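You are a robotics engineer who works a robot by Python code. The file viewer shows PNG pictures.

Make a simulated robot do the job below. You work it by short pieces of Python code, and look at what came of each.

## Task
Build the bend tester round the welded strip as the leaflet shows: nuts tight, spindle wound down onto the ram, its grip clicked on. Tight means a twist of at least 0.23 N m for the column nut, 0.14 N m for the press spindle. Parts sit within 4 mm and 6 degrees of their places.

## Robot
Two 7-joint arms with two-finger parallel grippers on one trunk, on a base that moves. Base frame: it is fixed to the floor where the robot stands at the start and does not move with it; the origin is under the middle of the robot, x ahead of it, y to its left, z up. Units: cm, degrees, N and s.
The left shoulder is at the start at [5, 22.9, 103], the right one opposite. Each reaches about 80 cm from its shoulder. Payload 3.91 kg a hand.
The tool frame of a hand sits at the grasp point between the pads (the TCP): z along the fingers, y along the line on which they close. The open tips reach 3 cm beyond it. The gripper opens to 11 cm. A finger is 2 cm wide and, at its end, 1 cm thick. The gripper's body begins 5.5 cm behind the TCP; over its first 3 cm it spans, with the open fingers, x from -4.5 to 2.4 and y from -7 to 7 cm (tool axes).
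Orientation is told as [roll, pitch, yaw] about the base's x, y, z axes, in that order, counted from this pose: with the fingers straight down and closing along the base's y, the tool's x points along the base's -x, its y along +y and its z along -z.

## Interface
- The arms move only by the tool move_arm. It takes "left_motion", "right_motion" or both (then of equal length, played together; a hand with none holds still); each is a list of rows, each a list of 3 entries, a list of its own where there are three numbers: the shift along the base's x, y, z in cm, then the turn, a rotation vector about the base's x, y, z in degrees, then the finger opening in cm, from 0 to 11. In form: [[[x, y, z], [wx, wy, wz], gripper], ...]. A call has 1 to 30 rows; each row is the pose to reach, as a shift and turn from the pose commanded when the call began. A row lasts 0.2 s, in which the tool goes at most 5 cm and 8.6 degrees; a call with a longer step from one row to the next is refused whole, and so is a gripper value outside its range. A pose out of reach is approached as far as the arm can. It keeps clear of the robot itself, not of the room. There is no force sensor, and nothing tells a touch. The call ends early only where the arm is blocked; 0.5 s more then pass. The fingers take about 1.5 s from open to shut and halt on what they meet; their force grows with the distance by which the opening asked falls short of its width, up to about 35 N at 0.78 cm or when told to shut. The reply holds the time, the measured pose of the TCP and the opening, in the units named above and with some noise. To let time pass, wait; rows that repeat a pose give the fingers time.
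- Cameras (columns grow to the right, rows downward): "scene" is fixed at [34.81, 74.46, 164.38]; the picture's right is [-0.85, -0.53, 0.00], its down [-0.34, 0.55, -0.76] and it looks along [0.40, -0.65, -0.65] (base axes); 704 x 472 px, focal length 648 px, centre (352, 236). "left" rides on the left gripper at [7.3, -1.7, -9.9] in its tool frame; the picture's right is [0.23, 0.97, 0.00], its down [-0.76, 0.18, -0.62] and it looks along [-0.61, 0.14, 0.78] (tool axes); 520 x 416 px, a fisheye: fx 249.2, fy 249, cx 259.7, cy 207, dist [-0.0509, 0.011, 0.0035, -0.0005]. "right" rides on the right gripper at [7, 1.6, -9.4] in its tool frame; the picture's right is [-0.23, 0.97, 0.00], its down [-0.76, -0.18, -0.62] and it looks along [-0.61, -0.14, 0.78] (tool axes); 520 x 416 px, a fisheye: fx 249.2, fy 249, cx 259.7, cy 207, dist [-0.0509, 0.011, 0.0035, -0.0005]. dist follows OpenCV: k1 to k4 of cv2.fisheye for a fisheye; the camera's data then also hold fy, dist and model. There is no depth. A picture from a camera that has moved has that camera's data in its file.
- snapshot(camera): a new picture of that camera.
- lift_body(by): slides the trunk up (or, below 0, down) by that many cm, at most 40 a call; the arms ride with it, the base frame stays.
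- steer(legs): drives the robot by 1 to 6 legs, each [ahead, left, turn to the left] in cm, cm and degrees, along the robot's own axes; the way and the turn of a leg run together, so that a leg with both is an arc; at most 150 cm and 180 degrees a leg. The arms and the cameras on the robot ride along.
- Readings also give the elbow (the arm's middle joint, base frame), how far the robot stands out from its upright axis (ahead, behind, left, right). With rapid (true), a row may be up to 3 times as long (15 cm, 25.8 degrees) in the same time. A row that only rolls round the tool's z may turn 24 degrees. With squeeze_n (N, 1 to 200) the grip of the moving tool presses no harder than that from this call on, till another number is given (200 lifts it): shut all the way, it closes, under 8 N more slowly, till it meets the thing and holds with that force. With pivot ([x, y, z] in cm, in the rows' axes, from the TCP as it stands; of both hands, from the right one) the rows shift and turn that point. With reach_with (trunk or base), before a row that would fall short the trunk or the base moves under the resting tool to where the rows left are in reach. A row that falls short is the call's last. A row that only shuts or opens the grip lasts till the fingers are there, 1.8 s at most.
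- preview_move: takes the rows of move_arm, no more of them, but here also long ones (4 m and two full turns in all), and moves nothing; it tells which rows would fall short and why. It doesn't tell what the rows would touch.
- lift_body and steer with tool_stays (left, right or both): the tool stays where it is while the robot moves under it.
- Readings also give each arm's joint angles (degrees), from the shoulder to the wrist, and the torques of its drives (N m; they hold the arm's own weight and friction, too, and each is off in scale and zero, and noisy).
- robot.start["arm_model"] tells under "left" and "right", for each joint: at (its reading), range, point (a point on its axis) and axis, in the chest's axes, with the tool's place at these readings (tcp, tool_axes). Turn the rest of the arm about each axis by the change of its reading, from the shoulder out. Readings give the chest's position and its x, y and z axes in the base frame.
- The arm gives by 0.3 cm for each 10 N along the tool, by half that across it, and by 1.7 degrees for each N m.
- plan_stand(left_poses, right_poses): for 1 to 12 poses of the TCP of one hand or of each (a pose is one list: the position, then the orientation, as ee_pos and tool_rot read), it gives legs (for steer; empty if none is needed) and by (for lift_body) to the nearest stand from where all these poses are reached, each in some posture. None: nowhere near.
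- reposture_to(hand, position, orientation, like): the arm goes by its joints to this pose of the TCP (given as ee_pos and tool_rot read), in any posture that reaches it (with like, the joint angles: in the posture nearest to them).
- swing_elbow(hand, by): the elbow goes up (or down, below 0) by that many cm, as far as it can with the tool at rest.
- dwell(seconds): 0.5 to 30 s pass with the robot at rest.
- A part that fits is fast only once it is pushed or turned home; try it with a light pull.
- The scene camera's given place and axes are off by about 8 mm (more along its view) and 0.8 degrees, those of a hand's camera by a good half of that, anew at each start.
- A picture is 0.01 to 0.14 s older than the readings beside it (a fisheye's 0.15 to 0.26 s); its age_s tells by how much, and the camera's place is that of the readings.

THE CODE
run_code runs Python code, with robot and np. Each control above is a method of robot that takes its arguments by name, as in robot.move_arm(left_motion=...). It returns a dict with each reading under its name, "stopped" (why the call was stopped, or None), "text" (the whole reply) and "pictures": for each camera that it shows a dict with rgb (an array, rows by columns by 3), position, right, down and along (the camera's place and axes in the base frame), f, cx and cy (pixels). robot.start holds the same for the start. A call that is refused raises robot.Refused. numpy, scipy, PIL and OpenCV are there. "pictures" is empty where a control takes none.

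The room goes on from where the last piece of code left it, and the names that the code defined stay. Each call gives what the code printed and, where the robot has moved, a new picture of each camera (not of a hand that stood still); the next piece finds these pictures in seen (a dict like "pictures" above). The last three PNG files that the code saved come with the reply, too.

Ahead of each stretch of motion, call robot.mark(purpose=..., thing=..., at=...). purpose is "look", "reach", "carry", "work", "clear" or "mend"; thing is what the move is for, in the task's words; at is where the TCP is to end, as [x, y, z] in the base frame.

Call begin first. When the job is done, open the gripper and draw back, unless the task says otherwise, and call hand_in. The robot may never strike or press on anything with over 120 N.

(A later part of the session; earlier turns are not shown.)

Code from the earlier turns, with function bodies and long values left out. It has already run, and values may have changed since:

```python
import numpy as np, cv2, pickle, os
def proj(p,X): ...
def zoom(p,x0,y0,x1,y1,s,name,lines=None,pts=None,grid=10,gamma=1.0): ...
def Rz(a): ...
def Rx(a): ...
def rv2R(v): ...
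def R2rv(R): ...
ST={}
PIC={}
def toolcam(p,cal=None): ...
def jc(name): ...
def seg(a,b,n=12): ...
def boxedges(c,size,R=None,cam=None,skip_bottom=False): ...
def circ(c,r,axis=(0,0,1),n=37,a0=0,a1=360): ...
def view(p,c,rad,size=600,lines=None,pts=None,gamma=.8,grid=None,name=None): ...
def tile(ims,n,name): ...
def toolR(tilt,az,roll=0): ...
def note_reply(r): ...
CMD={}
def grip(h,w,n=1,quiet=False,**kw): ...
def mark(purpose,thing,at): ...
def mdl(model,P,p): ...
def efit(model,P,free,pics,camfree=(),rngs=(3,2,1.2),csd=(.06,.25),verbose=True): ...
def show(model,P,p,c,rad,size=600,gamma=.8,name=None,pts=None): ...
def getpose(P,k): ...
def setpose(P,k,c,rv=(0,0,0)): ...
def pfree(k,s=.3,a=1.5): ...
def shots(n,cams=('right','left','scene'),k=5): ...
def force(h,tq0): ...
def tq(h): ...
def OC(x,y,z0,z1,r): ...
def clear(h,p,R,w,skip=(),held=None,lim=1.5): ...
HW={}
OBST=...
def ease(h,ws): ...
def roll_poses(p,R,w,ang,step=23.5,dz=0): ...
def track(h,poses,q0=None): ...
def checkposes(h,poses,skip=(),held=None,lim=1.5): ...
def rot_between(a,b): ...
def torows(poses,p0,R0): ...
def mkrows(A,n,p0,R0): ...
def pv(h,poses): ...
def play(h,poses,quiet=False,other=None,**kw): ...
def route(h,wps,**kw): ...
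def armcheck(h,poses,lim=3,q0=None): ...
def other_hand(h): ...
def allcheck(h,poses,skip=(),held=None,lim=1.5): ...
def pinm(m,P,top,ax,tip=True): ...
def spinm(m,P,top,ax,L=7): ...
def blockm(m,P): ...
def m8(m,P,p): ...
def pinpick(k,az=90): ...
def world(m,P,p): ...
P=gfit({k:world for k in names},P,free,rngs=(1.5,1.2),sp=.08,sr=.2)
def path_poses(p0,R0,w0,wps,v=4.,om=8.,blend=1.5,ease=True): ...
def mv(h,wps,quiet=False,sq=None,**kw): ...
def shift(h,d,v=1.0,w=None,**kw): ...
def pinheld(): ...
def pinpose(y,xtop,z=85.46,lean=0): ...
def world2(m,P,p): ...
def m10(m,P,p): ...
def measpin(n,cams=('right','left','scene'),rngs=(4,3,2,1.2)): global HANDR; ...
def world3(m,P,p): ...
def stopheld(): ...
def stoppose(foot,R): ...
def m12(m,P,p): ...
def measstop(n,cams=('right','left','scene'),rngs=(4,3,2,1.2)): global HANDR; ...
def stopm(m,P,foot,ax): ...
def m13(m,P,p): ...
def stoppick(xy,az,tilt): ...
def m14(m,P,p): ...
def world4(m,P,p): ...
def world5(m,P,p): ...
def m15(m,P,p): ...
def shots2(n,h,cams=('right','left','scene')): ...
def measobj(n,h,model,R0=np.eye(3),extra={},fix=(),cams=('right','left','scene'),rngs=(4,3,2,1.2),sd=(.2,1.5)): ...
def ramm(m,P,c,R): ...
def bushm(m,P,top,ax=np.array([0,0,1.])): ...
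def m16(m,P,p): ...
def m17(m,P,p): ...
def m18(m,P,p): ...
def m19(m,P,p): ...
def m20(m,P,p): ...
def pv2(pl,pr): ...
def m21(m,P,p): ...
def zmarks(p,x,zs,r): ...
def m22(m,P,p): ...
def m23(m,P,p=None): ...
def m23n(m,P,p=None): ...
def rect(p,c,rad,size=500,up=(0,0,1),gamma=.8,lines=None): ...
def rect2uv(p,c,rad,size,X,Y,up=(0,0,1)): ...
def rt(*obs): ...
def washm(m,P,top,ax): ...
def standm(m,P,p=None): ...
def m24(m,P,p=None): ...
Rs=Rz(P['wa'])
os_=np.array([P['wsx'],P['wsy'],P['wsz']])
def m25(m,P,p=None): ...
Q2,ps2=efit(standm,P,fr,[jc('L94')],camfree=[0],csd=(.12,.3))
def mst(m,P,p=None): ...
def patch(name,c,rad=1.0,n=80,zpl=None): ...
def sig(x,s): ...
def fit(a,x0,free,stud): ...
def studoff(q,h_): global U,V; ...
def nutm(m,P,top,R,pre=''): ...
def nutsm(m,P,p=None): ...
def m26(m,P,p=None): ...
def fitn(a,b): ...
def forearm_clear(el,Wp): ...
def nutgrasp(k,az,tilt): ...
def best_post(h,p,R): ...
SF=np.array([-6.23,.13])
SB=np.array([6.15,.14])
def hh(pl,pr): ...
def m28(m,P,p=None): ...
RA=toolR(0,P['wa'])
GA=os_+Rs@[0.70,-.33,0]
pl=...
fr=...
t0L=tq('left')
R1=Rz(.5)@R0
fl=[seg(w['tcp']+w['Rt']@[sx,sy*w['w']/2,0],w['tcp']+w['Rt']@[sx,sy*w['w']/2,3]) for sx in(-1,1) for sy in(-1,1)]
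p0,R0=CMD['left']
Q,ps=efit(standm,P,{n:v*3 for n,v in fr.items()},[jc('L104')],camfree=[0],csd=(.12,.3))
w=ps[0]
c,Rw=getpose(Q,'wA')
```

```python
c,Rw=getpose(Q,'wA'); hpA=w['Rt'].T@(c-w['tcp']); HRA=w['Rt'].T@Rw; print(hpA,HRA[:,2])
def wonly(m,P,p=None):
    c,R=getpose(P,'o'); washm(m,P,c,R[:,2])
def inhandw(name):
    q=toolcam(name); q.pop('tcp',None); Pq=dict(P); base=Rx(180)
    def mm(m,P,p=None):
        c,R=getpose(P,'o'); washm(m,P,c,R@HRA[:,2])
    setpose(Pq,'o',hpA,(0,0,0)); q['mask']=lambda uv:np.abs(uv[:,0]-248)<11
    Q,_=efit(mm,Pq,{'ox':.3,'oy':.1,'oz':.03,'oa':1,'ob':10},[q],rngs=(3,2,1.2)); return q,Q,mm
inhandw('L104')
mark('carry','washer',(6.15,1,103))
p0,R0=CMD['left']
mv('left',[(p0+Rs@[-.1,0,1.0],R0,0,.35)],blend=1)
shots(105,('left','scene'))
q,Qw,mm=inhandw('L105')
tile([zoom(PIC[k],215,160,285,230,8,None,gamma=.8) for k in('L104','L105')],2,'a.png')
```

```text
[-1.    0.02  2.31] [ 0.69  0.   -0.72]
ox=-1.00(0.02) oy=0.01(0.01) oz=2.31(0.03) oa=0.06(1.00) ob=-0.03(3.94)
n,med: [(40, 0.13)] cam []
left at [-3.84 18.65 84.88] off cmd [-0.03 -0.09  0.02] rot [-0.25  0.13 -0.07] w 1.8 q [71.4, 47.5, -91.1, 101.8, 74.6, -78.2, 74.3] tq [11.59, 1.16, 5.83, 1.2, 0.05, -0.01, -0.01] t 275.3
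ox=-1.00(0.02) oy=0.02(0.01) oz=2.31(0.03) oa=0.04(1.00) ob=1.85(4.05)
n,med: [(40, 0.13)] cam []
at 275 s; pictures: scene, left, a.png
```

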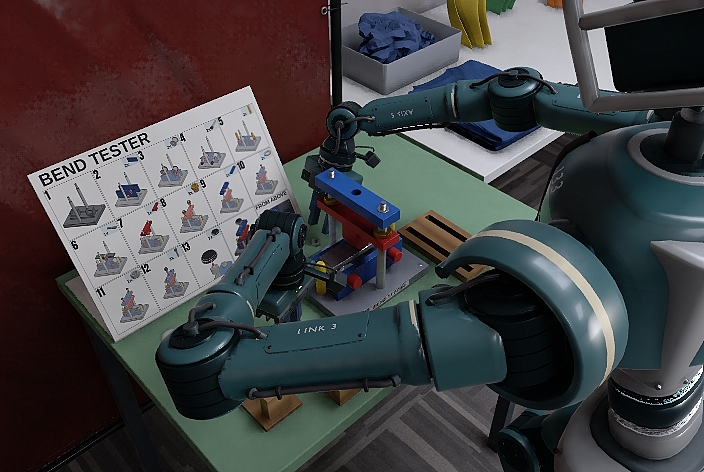

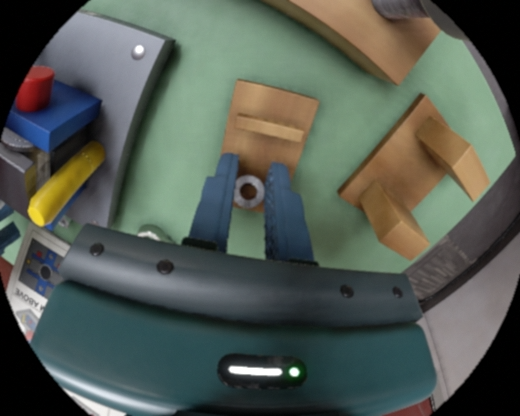

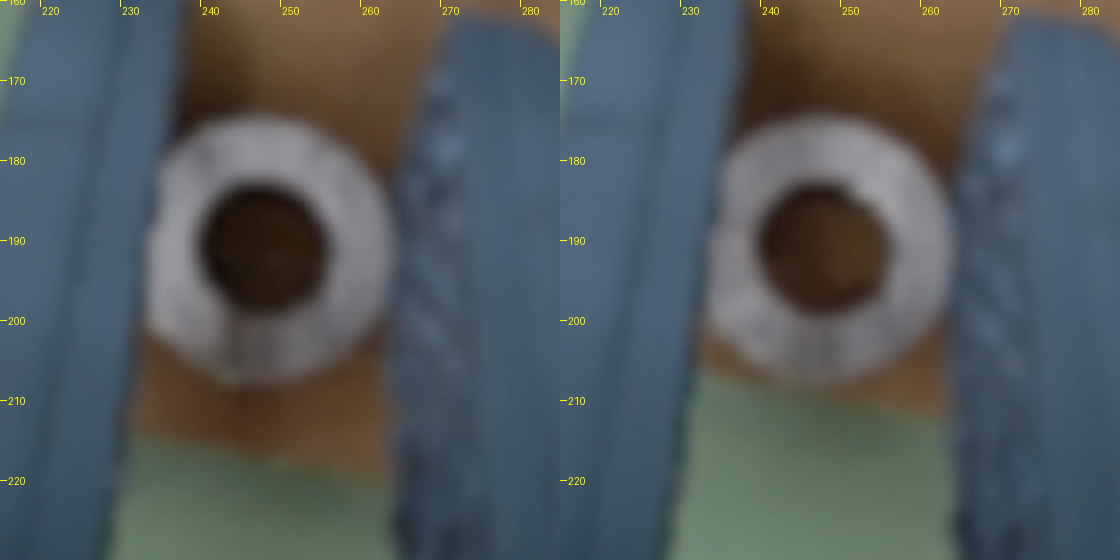

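```python
P['wAin']=0; OBST.pop('washA',None); HW['left']=1.9
RT=toolR(-44,75); print(RT@HRA[:,2]); TA=np.r_[SB,101.6]-RT@hpA
p0,R0=CMD['left']
pl=route('left',[(p0+[0,0,3],R0,0,2.),(p0+[2,-2,15],toolR(-10,40),0),(TA+[-1,6,2],toolR(-38,70),0),(TA+[0,0,.8],RT,0,2.5),(TA,RT,0,1)],v=3,om=6.5)
heldA=circ(hpA,1.0,HRA[:,2])
allcheck('left',pl,held=heldA,lim=2.5)
if pv('left',pl):
    mark('carry','washer',TA)
    play('left',pl)
    def m29(m,P,p=None):
        m28(m,P,p); c,R=getpose(P,'o'); washm(m,P,c,R[:,2])
    hp,HR=hpA,HRA
    Q,ps=measobj(106,'left',m29,fix=('oc',),cams=('left','scene'),rngs=(3,2,1.2),sd=(.1,3))
    tile([show(m29,Q,ps[0],(6.2,0,101),3,size=600),show(m29,Q,ps[1],(6.2,0,101),4,size=600)],2,'a.png')
```

```text
[-0.  0.  1.]
clearances [(0.59, 'finger', 'studF', 17), (0.88, 'held', 'studF', 17), (0.93, 'finger', 'ridgeA', 0), (1.23, 'held', 'ridgeA', 0), (1.69, 'finger', 'head', 17), (1.71, 'finger', 'wstand', 0), (1.71, 'held', 'wstand', 0), (1.78, 'finger', 'ridgeB', 0), (2.18, 'held', 'head', 17), (2.45, 'finger', 'table', 0), (2.45, 'held', 'table', 0)]
19 rows; joint margin (19.5, 6, [84.0, 43.0, -79.0, 94.0, 98.0, -95.0, 93.0]) err 0.00 end [ 79.  24. -70.  67. 114. -81. 115.] forearm {}
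preview: every row is in reach
left at [  6.36   0.9  103.83] off cmd [-0.03 -0.08 -0.13] rot [ 0.17 -0.12 -0.33] w 1.8 q [78.9, 23.5, -70.2, 66.7, 114.0, -80.7, 114.6] tq [16.05, 0.44, 5.76, 1.72, 0.67, 0.22, -0.01] t 279.2
ox=6.06(0.02) oy=0.09(0.02) oz=101.55(0.05) oa=-0.46(2.41) ob=0.56(2.44)
n,med: [(410, 0.21), (1058, 0.27)] cam [[-0.03, 0.05, -0.1, 0.01, -0.11, -0.03]]
tcp-cmd [-0.07 -0.07 -0.15] [ 0.23 -0.25 -0.31] by hand [  6.08   0.08 101.45] [-0.17 -0.46 56.26]
view origin 196 142 scale 6.122
view origin 307 144 scale 12.500
at 279 s; pictures: scene, left, a.png
```

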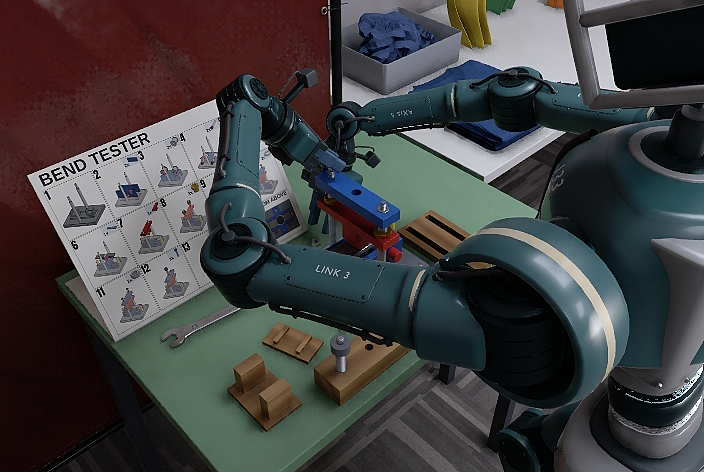

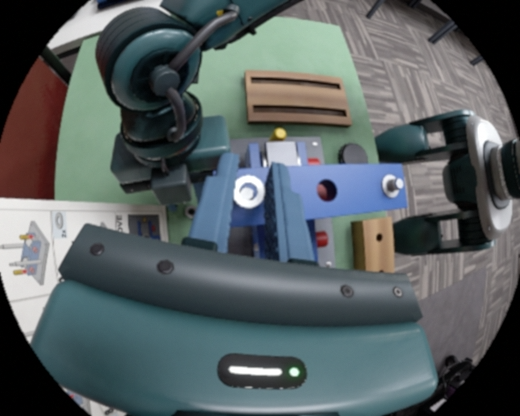

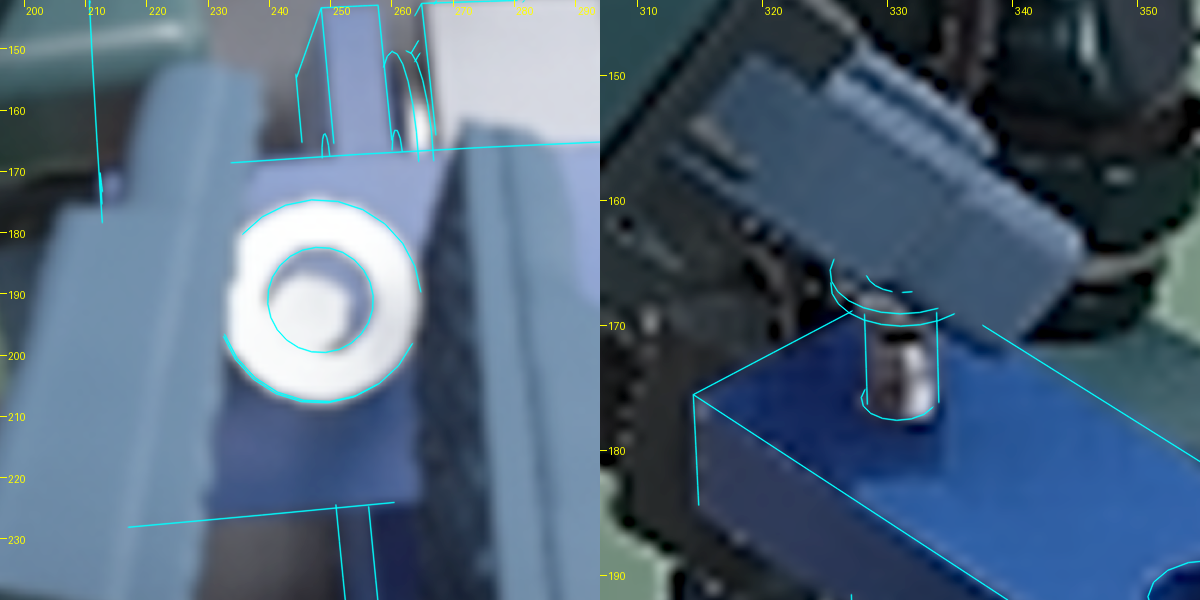

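```python
w=ps[0]; q=dict(w); q['nohand']=1
def mst2(m,P,p=None): m.line(circ((P['b1'],P['b2'],100.85),.42,n=49))
uvc=proj(w,np.array([Q['ox'],Q['oy'],Q['oz']])); q['mask']=lambda uv:np.hypot(*(uv-uvc).T)<6.8
Q3,_=efit(mst2,dict(P,b1=6.17,b2=.14),{'b1':.2,'b2':.2},[q],rngs=(2,1.5,1))
# washer centre put on the ray at the height the hand gives
cw=w['position']+(np.array([Q['ox'],Q['oy'],Q['oz']])-w['position'])*(101.48-w['position'][2])/(Q['oz']-w['position'][2])
print('cam',w['position'],'washer',cw,'stud',Q3['b1'],Q3['b2'])
rect(w,cw,1.3,up=(0,-1,0),lines=mdl(mst2,Q3,q).lines(),gamma=2).save('a.png')
```

```text
b1=6.13(0.03) b2=0.16(0.02)
n,med: [(21, 0.21)] cam []
cam [  7.9    2.02 116.23] washer [  6.06   0.08 101.48] stud 6.126072903045434 0.15563437276787248
at 279 s; pictures: a.png
```

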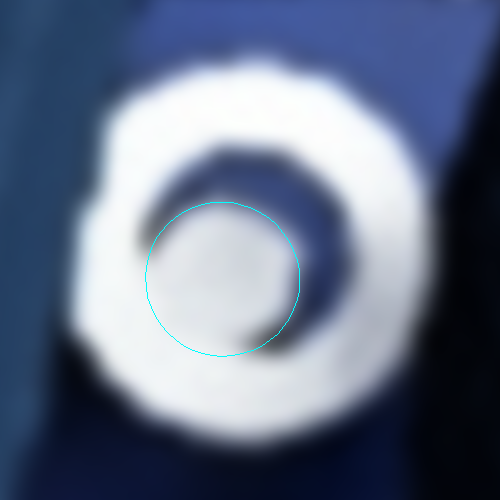

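```python
p0,R0=CMD['left']
mark('carry','washer',p0+[.07,.07,-1.43])
mv('left',[(p0+[.07,.07,-.33],R0,0,.2)],blend=1)
Q,ps=measobj(107,'left',m29,fix=('oc',),cams=('left','scene'),rngs=(3,2,1.2),sd=(.1,3))
w=ps[0]; q=dict(w); q['nohand']=1; uvc=proj(w,np.array([Q['ox'],Q['oy'],Q['oz']])); q['mask']=lambda uv:np.hypot(*(uv-uvc).T)<7.5
Q3,_=efit(mst2,dict(P,b1=6.13,b2=.14),{'b1':.2,'b2':.2},[q],rngs=(2,1.5,1))
cw=w['position']+(np.array([Q['ox'],Q['oy'],Q['oz']])-w['position'])*(101.15-w['position'][2])/(Q['oz']-w['position'][2])
print('washer',cw,'stud',Q3['b1'],Q3['b2'])
rect(w,cw,1.3,up=(0,-1,0),lines=mdl(mst2,Q3,q).lines(),gamma=2).save('a.png')
```

```text
left at [  6.46   0.99 103.64] off cmd [-0.01 -0.07  0.01] rot [ 0.27 -0.15 -0.33] w 1.8 q [78.8, 23.5, -70.2, 66.3, 113.9, -80.8, 114.2] tq [15.6, -0.55, 5.71, 1.64, 0.66, 0.31, 0.0] t 280.3
ox=6.16(0.02) oy=0.23(0.02) oz=101.33(0.05) oa=-0.13(2.39) ob=-0.04(2.35)
n,med: [(424, 0.24), (1060, 0.27)] cam [[-0.0, 0.03, -0.14, -0.02, -0.09, -0.05]]
tcp-cmd [-0.05  0.01 -0.05] [ 0.25 -0.27 -0.33] by hand [  6.18   0.23 101.21] [-0.16 -0.49 56.24]
b1=6.10(0.02) b2=0.14(0.02)
n,med: [(48, 0.31)] cam []
washer [  6.14   0.21 101.15] stud 6.104611949968723 0.1373836336951017
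at 280 s; pictures: scene, a.png
```

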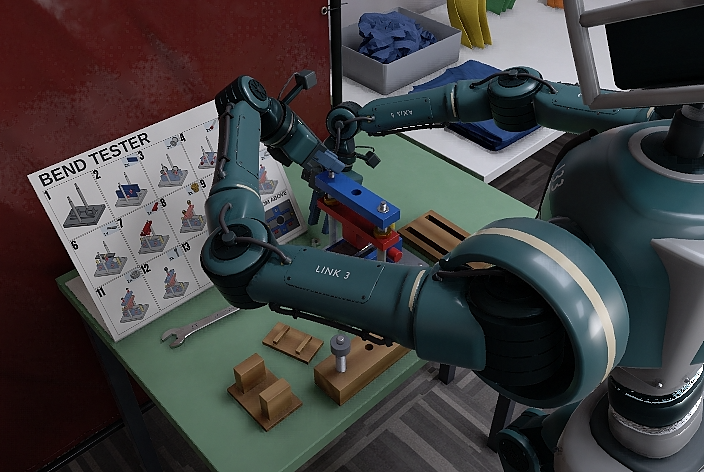

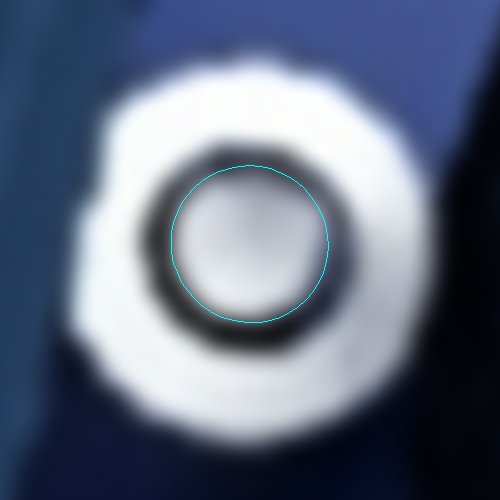

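```python
p0,R0=CMD['left']
mv('left',[(p0+[-.025,-.055,-.1],R0,0,.1),(p0+[-.025,-.055,-1.13],R0,0,.3)],blend=1)
Q,ps=measobj(108,'left',m29,fix=('oc',),cams=('left','scene'),rngs=(3,2,1.2),sd=(.1,3))
tile([show(m29,Q,ps[0],(6.2,0,100),3,size=600),show(m29,Q,ps[1],(6.2,0,100),4,size=600)],2,'a.png')
```

```text
left at [  6.45   0.99 102.43] off cmd [ 0.01 -0.01 -0.07] rot [ 0.27 -0.15 -0.33] w 1.8 q [77.6, 23.5, -70.4, 66.3, 113.4, -80.0, 113.5] tq [15.9, -0.28, 5.88, 1.75, 0.68, 0.27, 0.02] t 282.0
ox=6.14(0.02) oy=0.16(0.01) oz=100.21(0.05) oa=-0.29(2.33) ob=0.40(2.37)
n,med: [(410, 0.21), (1046, 0.27)] cam [[0.03, 0.01, -0.08, -0.06, -0.12, -0.03]]
tcp-cmd [-0.04 -0.01 -0.02] [ 0.22 -0.29 -0.33] by hand [  6.16   0.15 100.11] [-0.2  -0.49 56.24]
view origin 197 139 scale 6.000
view origin 307 149 scale 12.500
at 282 s; pictures: scene, left, a.png
```

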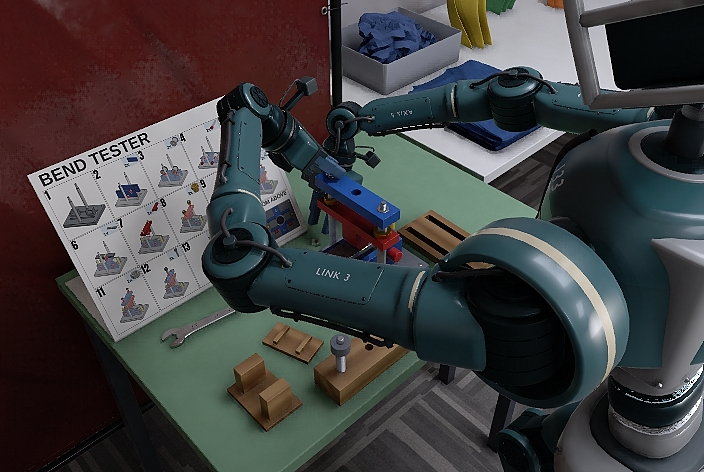

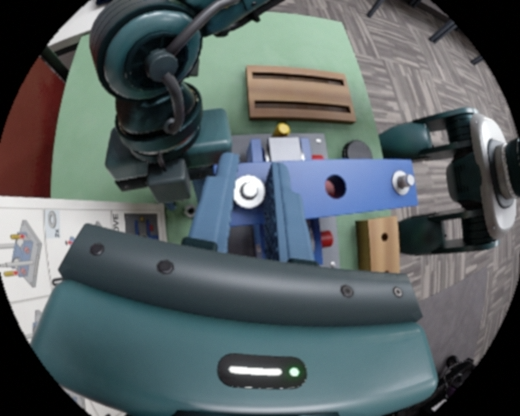

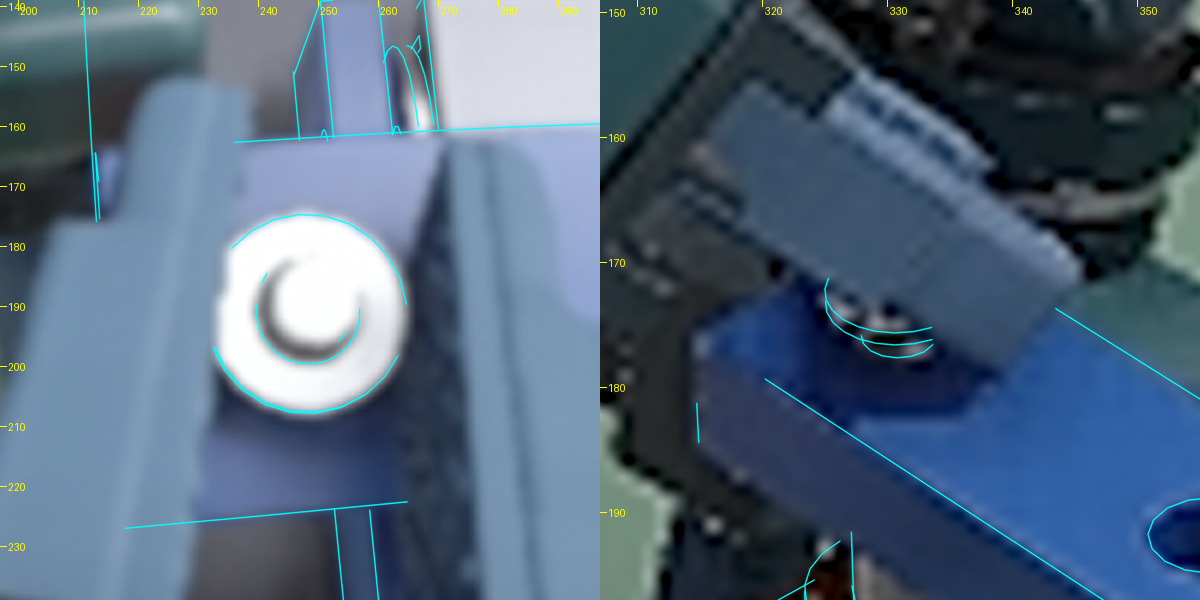

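```python
mark('clear','washer',CMD['left'][0])
grip('left',2.8,squeeze_n=200); HW['left']=0
shots(109)
setpose(P,'w2',(6.15,.14,99.62),(0,0,0))
Q,ps=efit(m28,P,{'w2x':.05,'w2y':.05,'w2z':.1},[jc('L109'),jc('S109')],camfree=[0],csd=(.12,.3),rngs=(2,1.5,1.2))
ims=[show(m28,Q,ps[0],(6.2,0,100),3,size=500),show(m28,Q,ps[1],(6.2,0,100),4,size=500)]
Q,ps=efit(m28,P,{'nRx':.05,'nRy':.05,'nRa':3},[jc('R109')],camfree=[0],csd=(.12,.3),rngs=(2,1.5,1.2)); w=ps[0]
offR=w['tcp']-CMD['right'][0]; print('tcp-cmd',offR,R2rv(w['Rt']@CMD['right'][1].T),'nut',Q['nRx'],Q['nRy'])
ims.append(show(m28,Q,w,(11.9,-.4,80.5),4,size=500)); tile(ims,3,'a.png')
for k in [k for k in OBST if k.startswith('oh')]: del OBST[k]
for nm,S in(('front',SF),('rear',SB)):
    for az in (80,120,160,200,240,280,320,360,400):
        R=toolR(20,az); p=np.r_[S,101.1]-R[:,2]*3.08
        print(nm,az,[(b[1],b[2][3:]) for b in best_post('right',p,R) if b[1] in(75,105) and b[2][5]>0])
```

```text
left at [  6.43   1.   102.44] off cmd [-0.   -0.01 -0.06] rot [ 0.27 -0.15  0.17] w 2.78 q [77.5, 23.7, -70.4, 66.8, 113.2, -79.6, 114.1] tq [15.27, 0.22, 5.9, 1.75, 0.65, 0.29, -0.03] t 282.6
w2x=6.14(0.02) w2y=0.14(0.01) w2z=99.57(0.05)
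n,med: [(405, 0.28), (1078, 0.27)] cam [[0.0, 0.01, -0.08, -0.05, -0.13, -0.01]]
view origin 196 139 scale 5.000
view origin 307 149 scale 10.417
nRx=11.95(0.02) nRy=-0.44(0.02) nRa=49.20(1.59)
n,med: [(323, 0.3)] cam [[-0.01, 0.02, -0.09, 0.06, -0.1, 0.08]]
tcp-cmd [ 0.09  0.01 -0.06] [ 0.25 -0.44  0.41] nut 11.946871354536357 -0.43836705274538135
view origin 204 103 scale 4.630
front 80 []
front 120 [(75, [94, -82, 91, 135]), (105, [94, -60, 70, 128])]
front 160 [(75, [80, -78, 103, 93]), (105, [80, -56, 85, 85])]
front 200 [(105, [71, -60, 98, 48])]
front 240 [(105, [72, -70, 104, 15])]
front 280 [(105, [83, -81, 103, -16])]
front 320 [(105, [97, -91, 96, -47])]
front 360 [(75, [109, -115, 107, -89]), (105, [109, -97, 83, -82])]
front 400 [(75, [113, -109, 93, -131]), (105, [113, -93, 68, -126])]
rear 80 [(75, [74, -92, 84, 159]), (105, [74, -67, 66, 155])]
rear 120 [(75, [54, -82, 94, 110]), (105, [54, -55, 81, 105])]
rear 160 [(75, [23, -87, 108, 57]), (105, [23, -58, 102, 55])]
rear 200 []
rear 240 []
rear 280 [(105, [44, -89, 102, -45])]
rear 320 [(75, [68, -120, 108, -76]), (105, [68, -94, 92, -71])]
rear 360 [(75, [82, -117, 97, -110]), (105, [82, -95, 78, -105])]
rear 400 [(75, [84, -107, 86, -152]), (105, [84, -86, 66, -150])]
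at 283 s; pictures: scene, left, a.png
```

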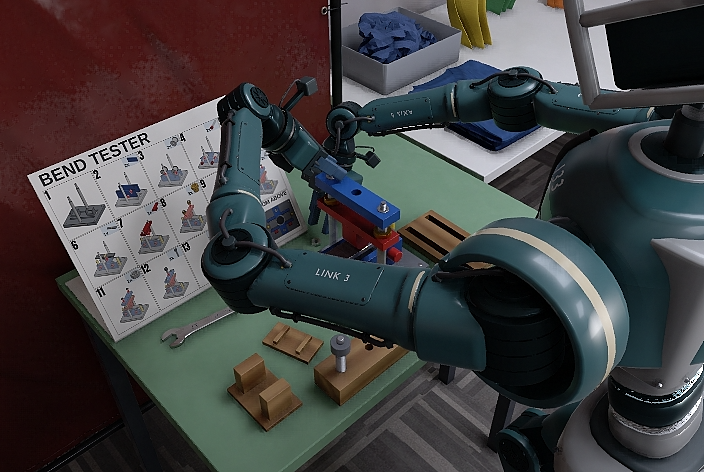

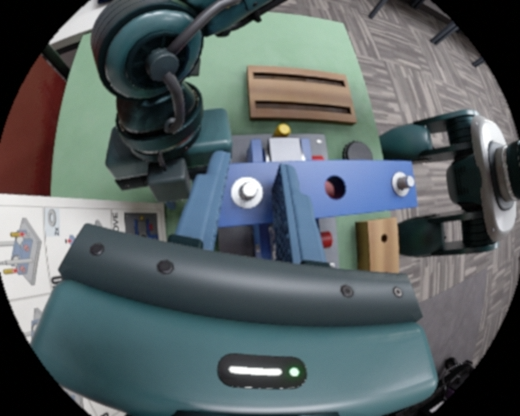

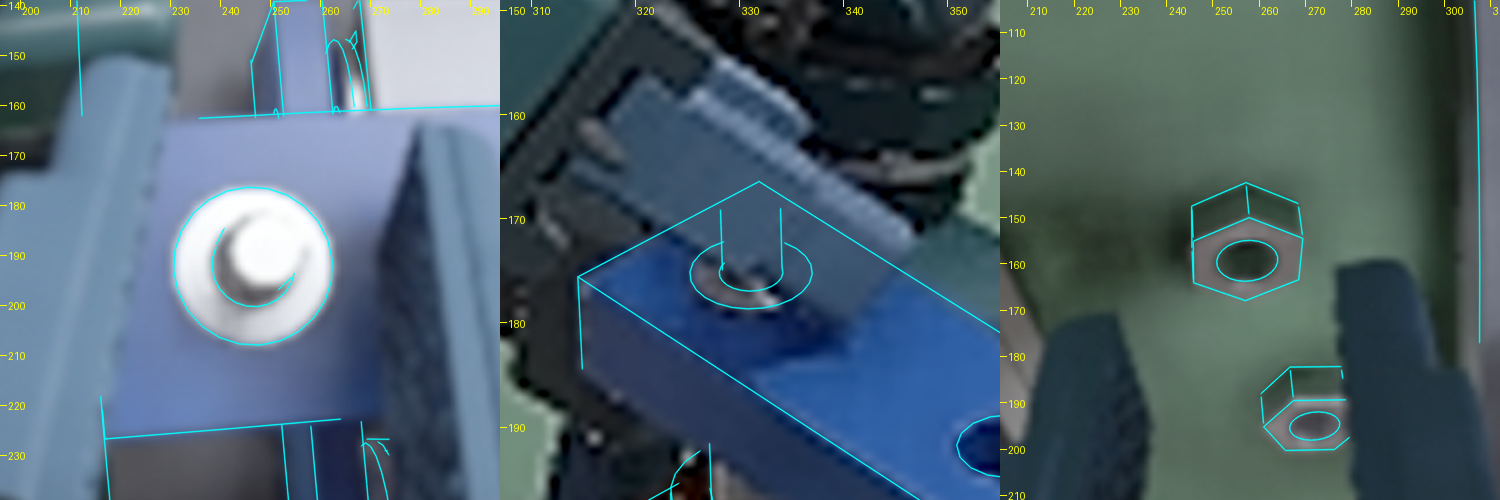

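```python
def nutgrasp2(k,az,tilt,xo=.3,zlow=80.08):
    R=toolR(tilt,az); c=np.array([P['n%sx'%k],P['n%sy'%k],80.45]); s=np.sign(tilt)
    # the nut's middle at tool x=s*xo; low corner (s*1,0,3) at zlow
    f=lambda d:(c+R@[s*(1-xo),0,d])[2]-zlow; d=-f(0)/(f(1)-f(0))
    return c-R@[s*xo,0,3-d],R,d
for az,tilt in((93,20),(95,20),(94,21),(96,19)):
    p,R,d=nutgrasp2('R',az,tilt); print(az,tilt,p,d,np.linalg.norm(p-19*R[:,2]-[-42.8,-25.3,117.7]),clear('right',p,R,2.6,skip=('table','nutR'),lim=1.3))
w=ps[0]; T_=lambda X:np.asarray(X,float)@w['Rt'].T+w['tcp']
L_=boxedges(T_((0,0,-8)),(4.7,10.9,5),w['Rt'])+boxedges(T_((-3.4,0,-9)),(2.2,3.8,4.2),w['Rt'])+[circ(T_((0,0,z)),3.7,w['Rt'][:,2]) for z in(-10.5,-14)]
tile([rect(jc('L109'),T_((0,0,-8)),9,size=700,up=(0,-1,0),lines=L_),rect(jc('S103'),T_((0,0,-8)),9,size=700,lines=L_)],2,'a.png')
```

```text
93 20 [11.96 -1.12 83.24] 0.13896661182975464 60.2050292674764 [(0.42, 'body', 'colF'), (0.48, 'body', 'ram'), (1.06, 'finger', 'base'), (1.24, 'finger', 'leaflet')]
95 20 [11.99 -1.12 83.24] 0.13896661182975464 60.43953219792027 [(0.61, 'body', 'colF'), (0.61, 'body', 'ram'), (1.02, 'finger', 'base'), (1.22, 'finger', 'leaflet')]
94 21 [11.98 -1.18 83.24] 0.1276188231209156 60.27261772890555 [(0.67, 'body', 'colF'), (0.75, 'body', 'ram'), (1.04, 'finger', 'base'), (1.23, 'finger', 'leaflet')]
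96 19 [11.99 -1.07 83.24] 0.1502903227363071 60.599364188054594 [(0.46, 'body', 'ram'), (0.55, 'body', 'colF'), (1.0, 'finger', 'base'), (1.21, 'finger', 'leaflet')]
at 283 s; pictures: a.png
```

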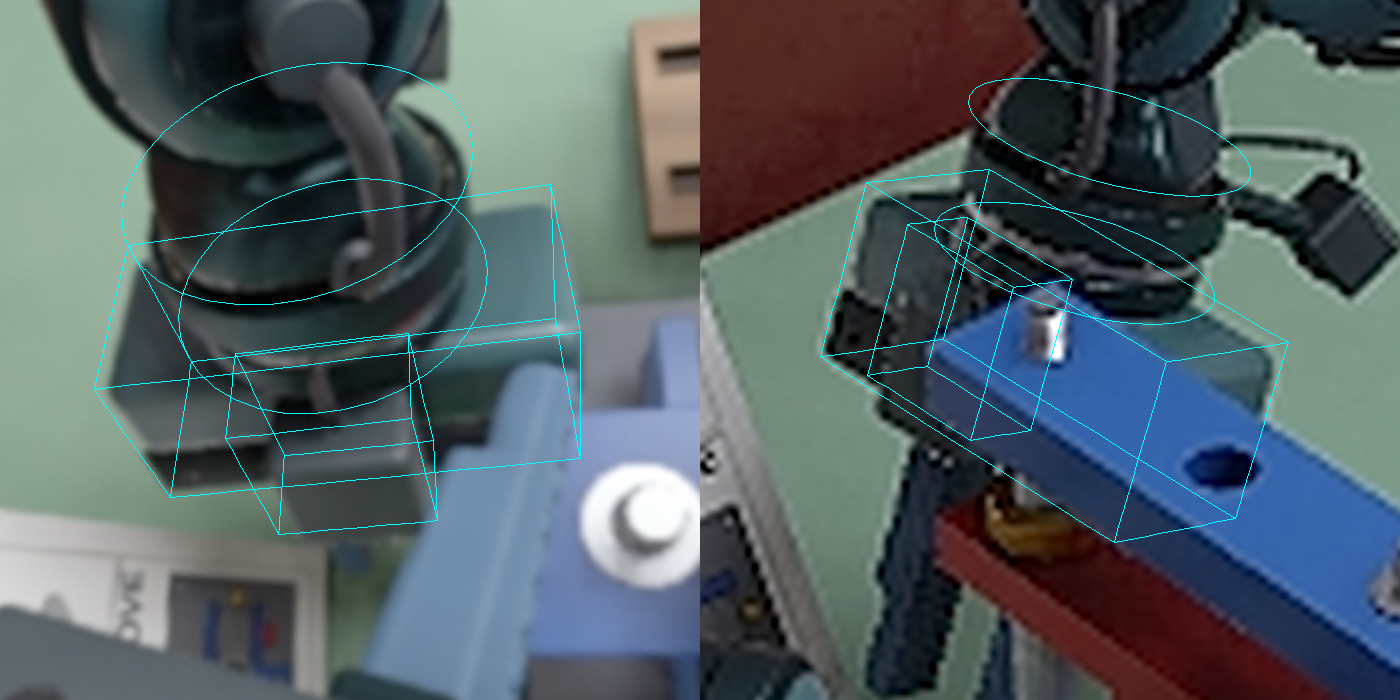

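```python
OBST['w1']=OC(*SF,99.4,99.62,1.0); OBST['w2']=OC(*SB,99.4,99.62,1.0)
pG,RG,d=nutgrasp2('R',94,21)
pGc,RGc=pG-offR+[.02,0,0],rv2R([-.2,.35,-.3])@RG
pr=route('right',[(pGc-RGc[:,2]*1.2,RGc,2.7,.5),(pGc,RGc,2.6,.3)],blend=1)
allcheck('right',pr,skip=('table',))
pGL,RGL,dL=nutgrasp2('L',-140,6,xo=.1); print(pGL,dL,clear('left',pGL,RGL,2.5,skip=('table','nutL','nutR','oh')))
p0,R0=CMD['left']
WL=np.array([7.5,15,101.])
pl=route('left',[(p0-R0[:,2]*2.5+[0,0,.6],R0,2.8,1.5),(np.array([6,9,106.]),toolR(-25,40),2.8),(np.array([6,13,105.]),toolR(0,-40),2.8),(np.array([7,14.5,103.]),toolR(0,-100),2.7),(WL,toolR(3,-140),2.6)],om=8.3)
allcheck('left',pl,lim=2); print(len(pl),len(pr)); hh(pl,pr)
if pv2(pl,pr):
    mark('reach','column nut',pG)
    play('left',pl,other=pr)
    shots(110)
    Q,ps=efit(m28,P,{'nRx':.05,'nRy':.05,'nRa':3},[jc('R110')],camfree=[0],csd=(.12,.3),rngs=(2,1.5,1.2)); w=ps[0]
    print('tcp-target',w['tcp']-pG,R2rv(w['Rt']@RG.T),'nut in tool',w['Rt'].T@(np.array([Q['nRx'],Q['nRy'],80.45])-w['tcp']))
    show(m28,Q,w,(11.9,-.4,80.5),4,size=700,name='a.png')
```

```text
clearances [(0.32, 'finger', 'nutR', 9), (0.62, 'body', 'colF', 9), (0.68, 'body', 'ram', 4), (0.96, 'finger', 'base', 4), (1.3, 'finger', 'leaflet', 7)]
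12 rows; joint margin (19.2, 9, [76.0, -4.0, -102.0, 27.0, -66.0, 64.0, 110.0]) err 0.00 end [  76.   -4. -101.   27.  -67.   64.  111.] forearm {'ohf-1': (2.4, 8)}
[11.57  4.61 83.17] 0.2774442516993989 [(0.62, 'finger', 'base'), (0.87, 'body', 'ram')]
clearances [(0.51, 'finger', 'w2', 0), (0.56, 'finger', 'head', 0), (0.88, 'finger', 'studF', 0), (2.0, 'finger', 'ohwrist', 0)]
33 rows; joint margin (7.2, 10, [90.0, 21.0, -77.0, 60.0, 100.0, -108.0, 56.0]) err 0.00 end [ 88.  30. -83.  73.  89. -96. -97.] forearm {}
33 12
hand-hand (3.2, 0)
preview: every row is in reach
left at [  7.47  14.94 100.99] off cmd [-0.03 -0.06 -0.01] rot [ 0.14 -0.01 -0.31] w 2.71 q [86.4, 29.7, -80.3, 72.7, 87.5, -97.2, -97.7] tq [15.02, 0.45, 5.68, 0.87, 0.02, 0.03, 0.0] t 289.6
right at [11.9  -1.09 83.32] off cmd [-0.01  0.1   0.02] rot [ 0.19 -0.16 -0.03] w 2.61 q [76.1, -4.6, -104.2, 25.5, -63.4, 63.6, 109.5] tq [16.81, -0.47, 3.14, -0.97, 0.27, -0.08, 0.08] t 289.6
nRx=11.96(0.02) nRy=-0.41(0.02) nRa=48.51(1.27)
n,med: [(219, 0.27)] cam [[0.04, 0.09, -0.05, 0.02, -0.22, 0.16]]
tcp-target [-0.06  0.09  0.07] [-0.04 -0.1  -0.08] nut in tool [ 0.4  -0.08  2.91]
view origin 189 110 scale 5.469
at 290 s; pictures: scene, right, left, a.png
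```

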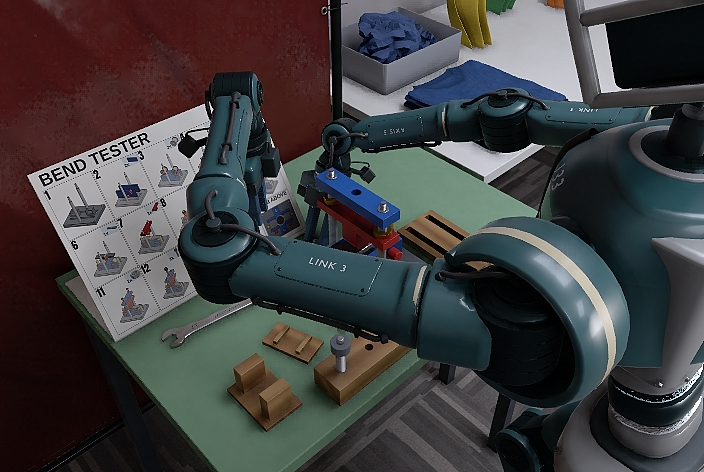

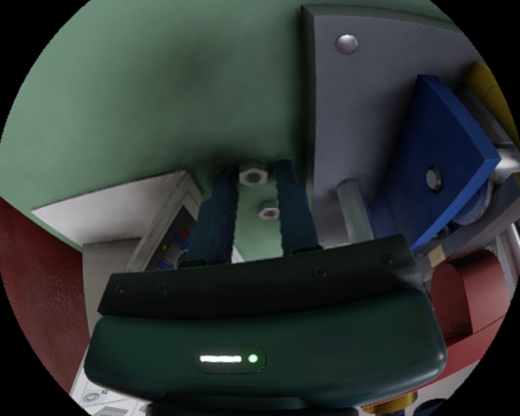

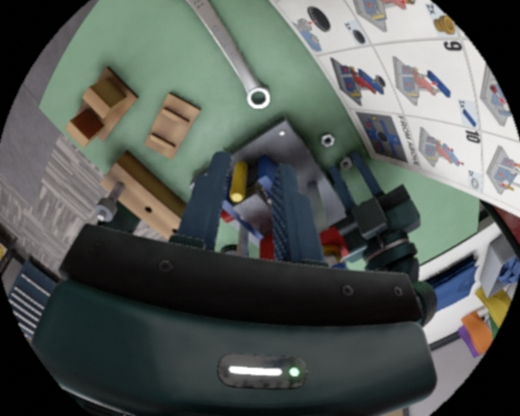

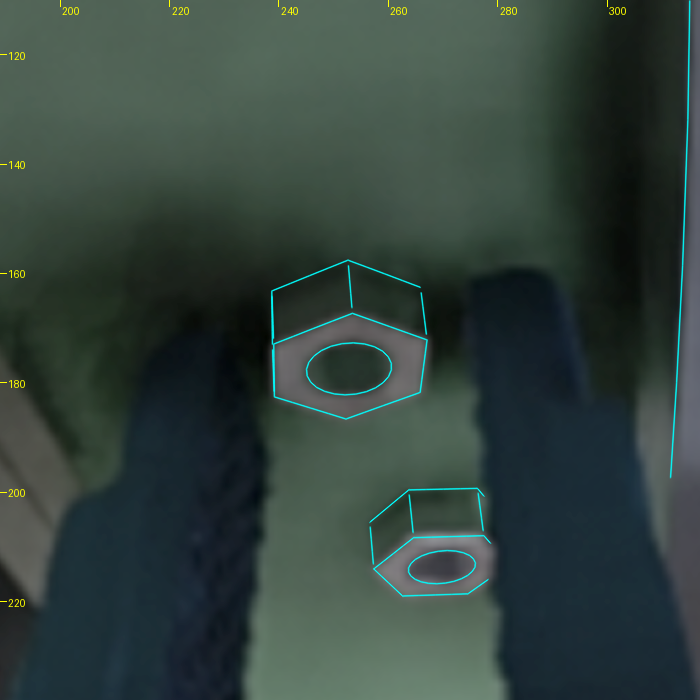

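```python
p0,R0=CMD['right']; t0=tq('right')
play('right',[(p0+[.07,-.06,-.12],R0,2.3),(p0+[.07,-.06,-.12],R0,2.3)],quiet=True)
grip('right',0,squeeze_n=20); note_reply(robot.dwell(seconds=.5)); print(force('right',t0))
shots(111)
def m30(m,P,p=None):
    m28(m,P,p); c,R=getpose(P,'o'); nutm(m,P,c,R@Rz(P['na0']))
P['nRin']=0; P['na0']=4; setpose(P,'o',(11.95,-.42,80.78),(0,0,0))
Q,ps=efit(m30,P,{'ox':.15,'oy':.15,'oz':.03,'oa':2,'ob':1,'oc':8},[jc('R111'),jc('L111')],camfree=[0,1],csd=(.12,.3),rngs=(2,1.5,1.2)); w=ps[0]
c,R=getpose(Q,'o'); print('nut in tool',w['Rt'].T@(c-w['tcp']),ST['right_grip_width'])
tile([show(m30,Q,w,c,3,size=600,gamma=.6),show(m30,Q,ps[1],c,4,size=600,gamma=.6)],2,'a.png')
```

```text
right at [12.   -1.17 83.22] off cmd [0.03 0.08 0.04] rot [ 0.19 -0.16 -0.03] w 1.74 q [75.9, -4.9, -104.1, 24.7, -63.3, 63.8, 108.9] tq [16.99, -0.49, 3.08, -0.7, 0.25, -0.08, 0.1] t 290.9
[-0.16 -0.07  0.07  0.01 -0.03 -0.  ]
ox=11.90(0.02) oy=-0.40(0.03) oz=80.77(0.02) oa=1.04(0.87) ob=-0.10(0.82) oc=-12.17(1.61)
n,med: [(183, 0.25), (711, 0.32)] cam [[0.03, 0.05, -0.05, 0.06, -0.24, 0.08], [-0.03, -0.04, -0.07, 0.0, 0.01, 0.15]]
nut in tool [0.16 0.03 2.55] 1.74
view origin 206 130 scale 6.122
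view origin 318 135 scale 10.714
at 291 s; pictures: scene, right, a.png
```

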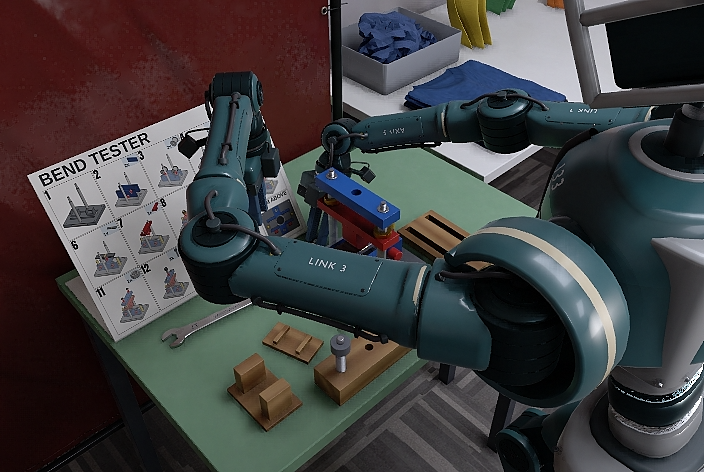

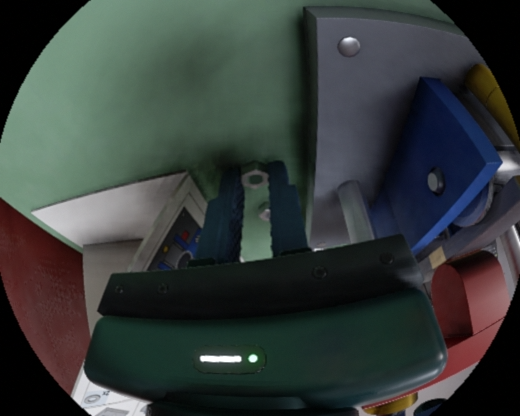

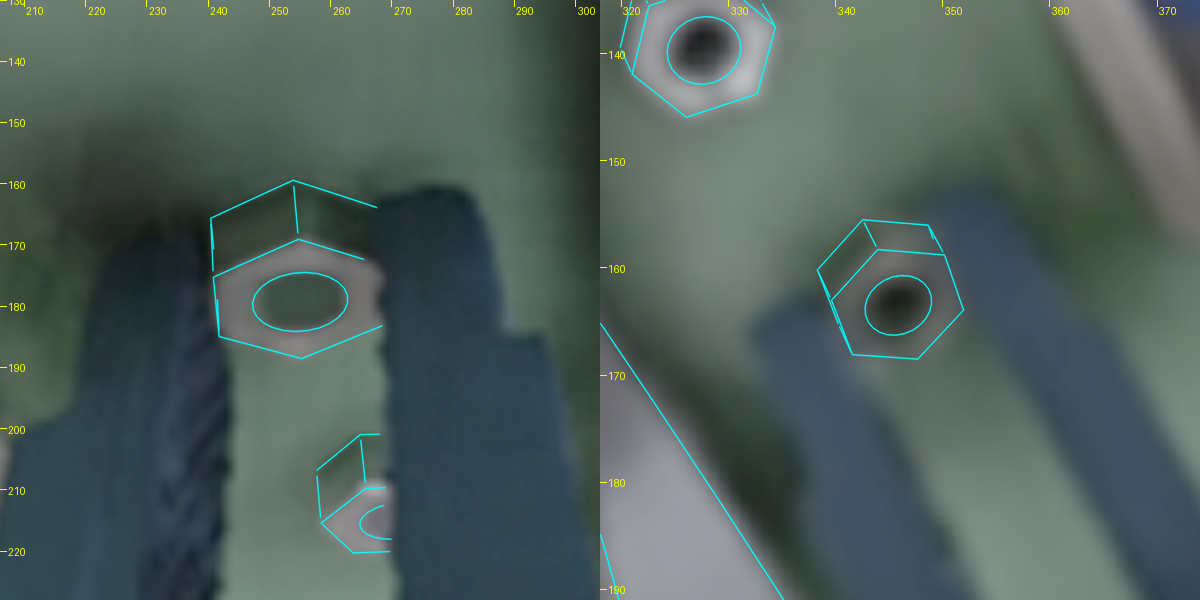

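```python
c=np.array([Q['ox'],Q['oy'],80.79]); hpN=w['Rt'].T@(c-w['tcp']); HRN=w['Rt'].T@Rz(Q['oc']); OBST.pop('nutR',None); HW['right']=1.75
p0,R0=CMD['right']; Rw0=w['Rt']
RN=Rz(101)@R0; TN=np.r_[SF,102.15]-Rz(101)@Rw0@hpN-[.08,.05,0]
pr=route('right',[(p0-R0[:,2]*2.5+[0,0,.2],R0,0,1.),(p0-R0[:,2]*11+[0,-1,0],R0,0,3),(np.array([7,-9,103.]),Rz(25)@R0,0),(TN+[1,-4,1.5],Rz(85)@R0,0),(TN+[0,0,.5],RN,0,2),(TN,RN,0,1)],om=8)
heldN=np.vstack([circ(hpN-HRN[:,2]*z,.98,HRN[:,2]) for z in(0,.8)])
allcheck('right',pr,held=heldN,lim=2,skip=('table',))
if pv('right',pr):
    mark('carry','column nut',TN)
    play('right',pr)
    hp,HR=hpN,HRN
    def m31(m,P,p=None):
        m28(m,P,p); c,R=getpose(P,'o'); nutm(m,P,c,R@Rz(P['na0']))
    P['na0']=4+101
    Q,ps=measobj(112,'right',m31,R0=Rz(101),cams=('right','scene'),rngs=(3,2,1.2),sd=(.1,3))
    tile([show(m31,Q,ps[0],(-6.2,0,101),3,size=600),show(m31,Q,ps[1],(-6.2,0,101),4,size=600)],2,'a.png')
```

```text
clearances [(0.63, 'held', 'studN', 21), (0.73, 'body', 'ram', 2), (0.75, 'finger', 'studN', 21), (0.79, 'body', 'colF', 0), (1.47, 'finger', 'base', 0), (1.67, 'finger', 'leaflet', 0), (1.68, 'body', 'bushB', 2), (1.72, 'held', 'w1', 21), (1.78, 'finger', 'w1', 21), (1.78, 'wrist', 'ram', 0), (1.92, 'held', 'head', 21), (1.97, 'finger', 'head', 21)]
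23 rows; joint margin (13.4, 19, [99.0, 3.0, -94.0, 72.0, -64.0, 102.0, 55.0]) err 0.00 end [ 99.   3. -95.  72. -63. 101.  55.] forearm {}
preview: every row is in reach
right at [ -5.55   0.3  104.61] off cmd [ 0.03 -0.01  0.05] rot [0.1  0.31 0.17] w 1.74 q [99.4, 2.9, -95.6, 71.0, -62.5, 101.0, 54.3] tq [14.43, 1.82, 5.76, -1.1, 0.23, 0.16, 0.12] t 296.1
ox=-6.29(0.04) oy=0.05(0.01) oz=102.20(0.03) oa=1.51(1.07) ob=-0.96(0.98) oc=-13.03(1.33)
n,med: [(742, 0.24), (1043, 0.29)] cam [[0.03, 0.08, 0.12, 0.05, -0.05, 0.12]]
tcp-cmd [ 0.11 -0.    0.15] [0.21 0.25 0.32] by hand [ -6.2    0.07 102.3 ] [ -0.12  -0.03 -12.  ]
view origin 208 117 scale 6.383
view origin 357 175 scale 11.538
at 296 s; pictures: scene, right, a.png
```

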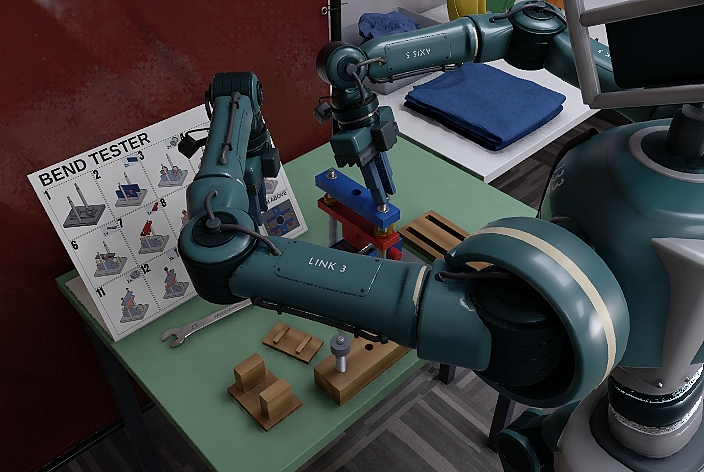

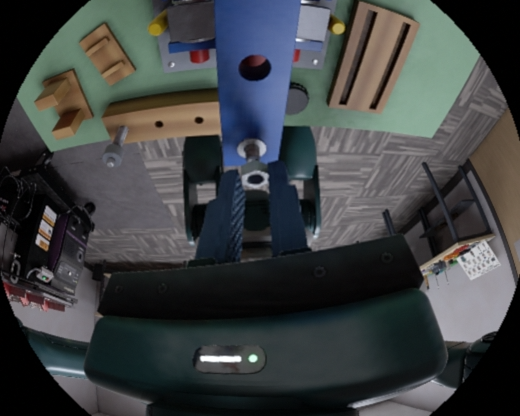

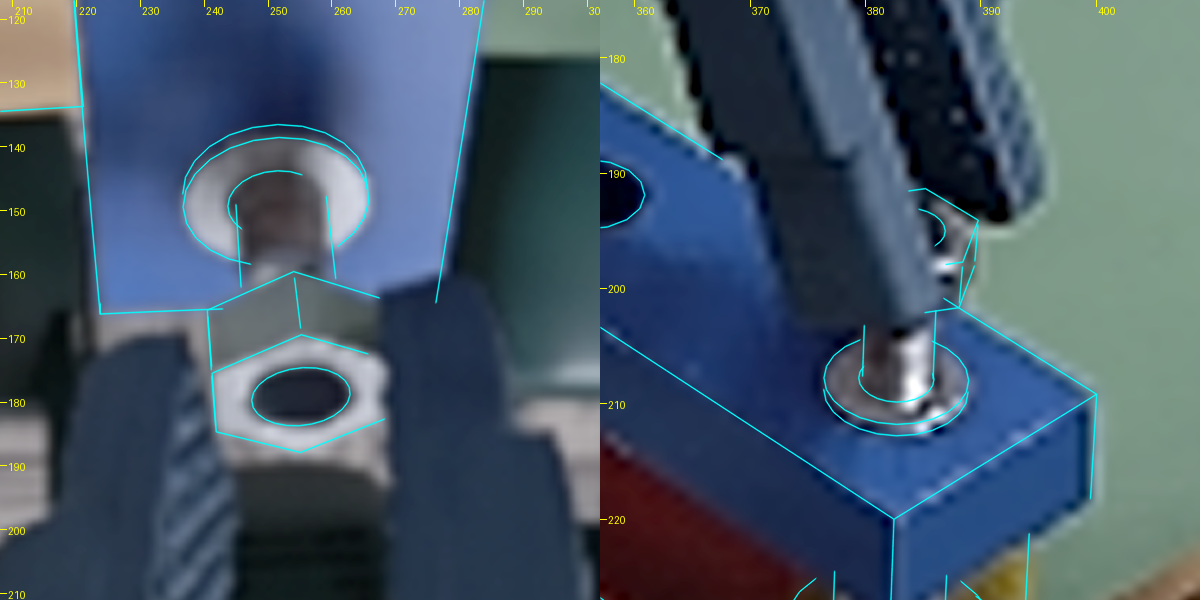

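```python
def studm(m,P,k='b'):
    x,y=P[k+'1'],P[k+'2']
    m.cyl((x,y,99.62),(x,y,100.62),P['tR'],cb=False); m.cyl((x,y,100.62),(x,y,P['tZ']),.41,sil=False,cb=True)
P.update(tR=.48,tZ=100.85)
# the stud's top from the earlier close views
def mS(m,P,p=None): studm(m,P)
pp=[]
for k in ('L101','L109','L108','R98','S103'):
    q=jc(k)
    if k[0]!='S': _,(q,)=efit(m28,P,{},[q],camfree=[0],csd=(.12,.3),rngs=(2,1.2),verbose=False)
    pp.append(q)
_,(q112,)=efit(m28,P,{},[jc('R112')],camfree=[0],csd=(.12,.3),rngs=(2,1.2),verbose=False)
Qf,_=efit(mS,dict(P,b1=-6.22,b2=.14),{'b1':.1,'b2':.1,'tZ':.1,'tR':.05},[pp[0],pp[1],pp[2],pp[4]],rngs=(1.5,1,1))
Qb,_=efit(mS,dict(P,b1=6.15,b2=.14),{'b1':.1,'b2':.1,'tZ':.1,'tR':.05},[pp[0],pp[1],pp[3],pp[4]],rngs=(1.5,1,1))
def mSN(m,P,p=None):
    studm(m,P); c,R=getpose(P,'o'); nutm(m,P,c,R@Rz(P['na0']))
Q2,_=efit(mSN,dict(Q,b1=Qf['b1'],b2=Qf['b2']),{'b1':.03,'b2':.05,'ox':.1,'oy':.1,'oz':.1,'oa':1,'ob':1},ps,rngs=(1.5,1,1))
tile([rect(q,(-6.2,.1,101),2.2,lines=mdl(mSN,Q2,q).lines()) for q in ps]+[rect(ps[1],(-6.2,.1,101),2.2)],3,'a.png')
```

```text
b1=-6.20(0.01) b2=0.12(0.01) tZ=100.86(0.02) tR=0.47(0.01)
n,med: [(46, 0.18), (46, 0.12), (46, 0.09), (46, 0.23)] cam []
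b1=6.13(0.01) b2=0.14(0.01) tZ=100.87(0.03) tR=0.51(0.01)
n,med: [(33, 0.2), (43, 0.43), (44, 0.18), (45, 0.38)] cam []
Traceback (most recent call last):
  File "code173", line 17, in <module>
    Q2,_=efit(mSN,dict(Q,b1=Qf['b1'],b2=Qf['b2']),{'b1':.03,'b2':.05,'ox':.1,'oy':.1,'oz':.1,'oa':1,'ob':1},ps,rngs=(1.5,1,1))
         ~~~~^^^^^^^^^^^^^^^^^^^^^^^^^^^^^^^^^^^^^^^^^^^^^^^^^^^^^^^^^^^^^^^^^^^^^^^^^^^^^^^^^^^^^^^^^^^^^^^^^^^^^^^^^^^^^^^^^
  File "code173", line 16, in mSN
    studm(m,P); c,R=getpose(P,'o'); nutm(m,P,c,R@Rz(P['na0']))
    ~~~~~^^^^^
  File "code173", line 3, in studm
    m.cyl((x,y,99.62),(x,y,100.62),P['tR'],cb=False); m.cyl((x,y,100.62),(x,y,P['tZ']),.41,sil=False,cb=True)
                                   ~^^^^^^
KeyError: 'tR'
at 296 s; pictures: none, as the robot has not moved
```

```python
Q2,_=efit(mSN,dict(Q,tR=.48,tZ=100.86,b1=Qf['b1'],b2=Qf['b2']),{'b1':.03,'b2':.05,'ox':.1,'oy':.1,'oz':.1,'oa':1,'ob':1},ps,rngs=(1.5,1,1))
tile([rect(q,(-6.2,.1,101),2.2,lines=mdl(mSN,Q2,q).lines()) for q in ps]+[rect(ps[1],(-6.2,.1,101),2.2)],3,'a.png')
```

```text
b1=-6.20(0.02) b2=0.11(0.02) ox=-6.32(0.03) oy=0.05(0.01) oz=102.18(0.03) oa=1.60(0.74) ob=-1.04(0.73)
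n,med: [(92, 0.22), (81, 0.28)] cam []
at 296 s; pictures: a.png
```

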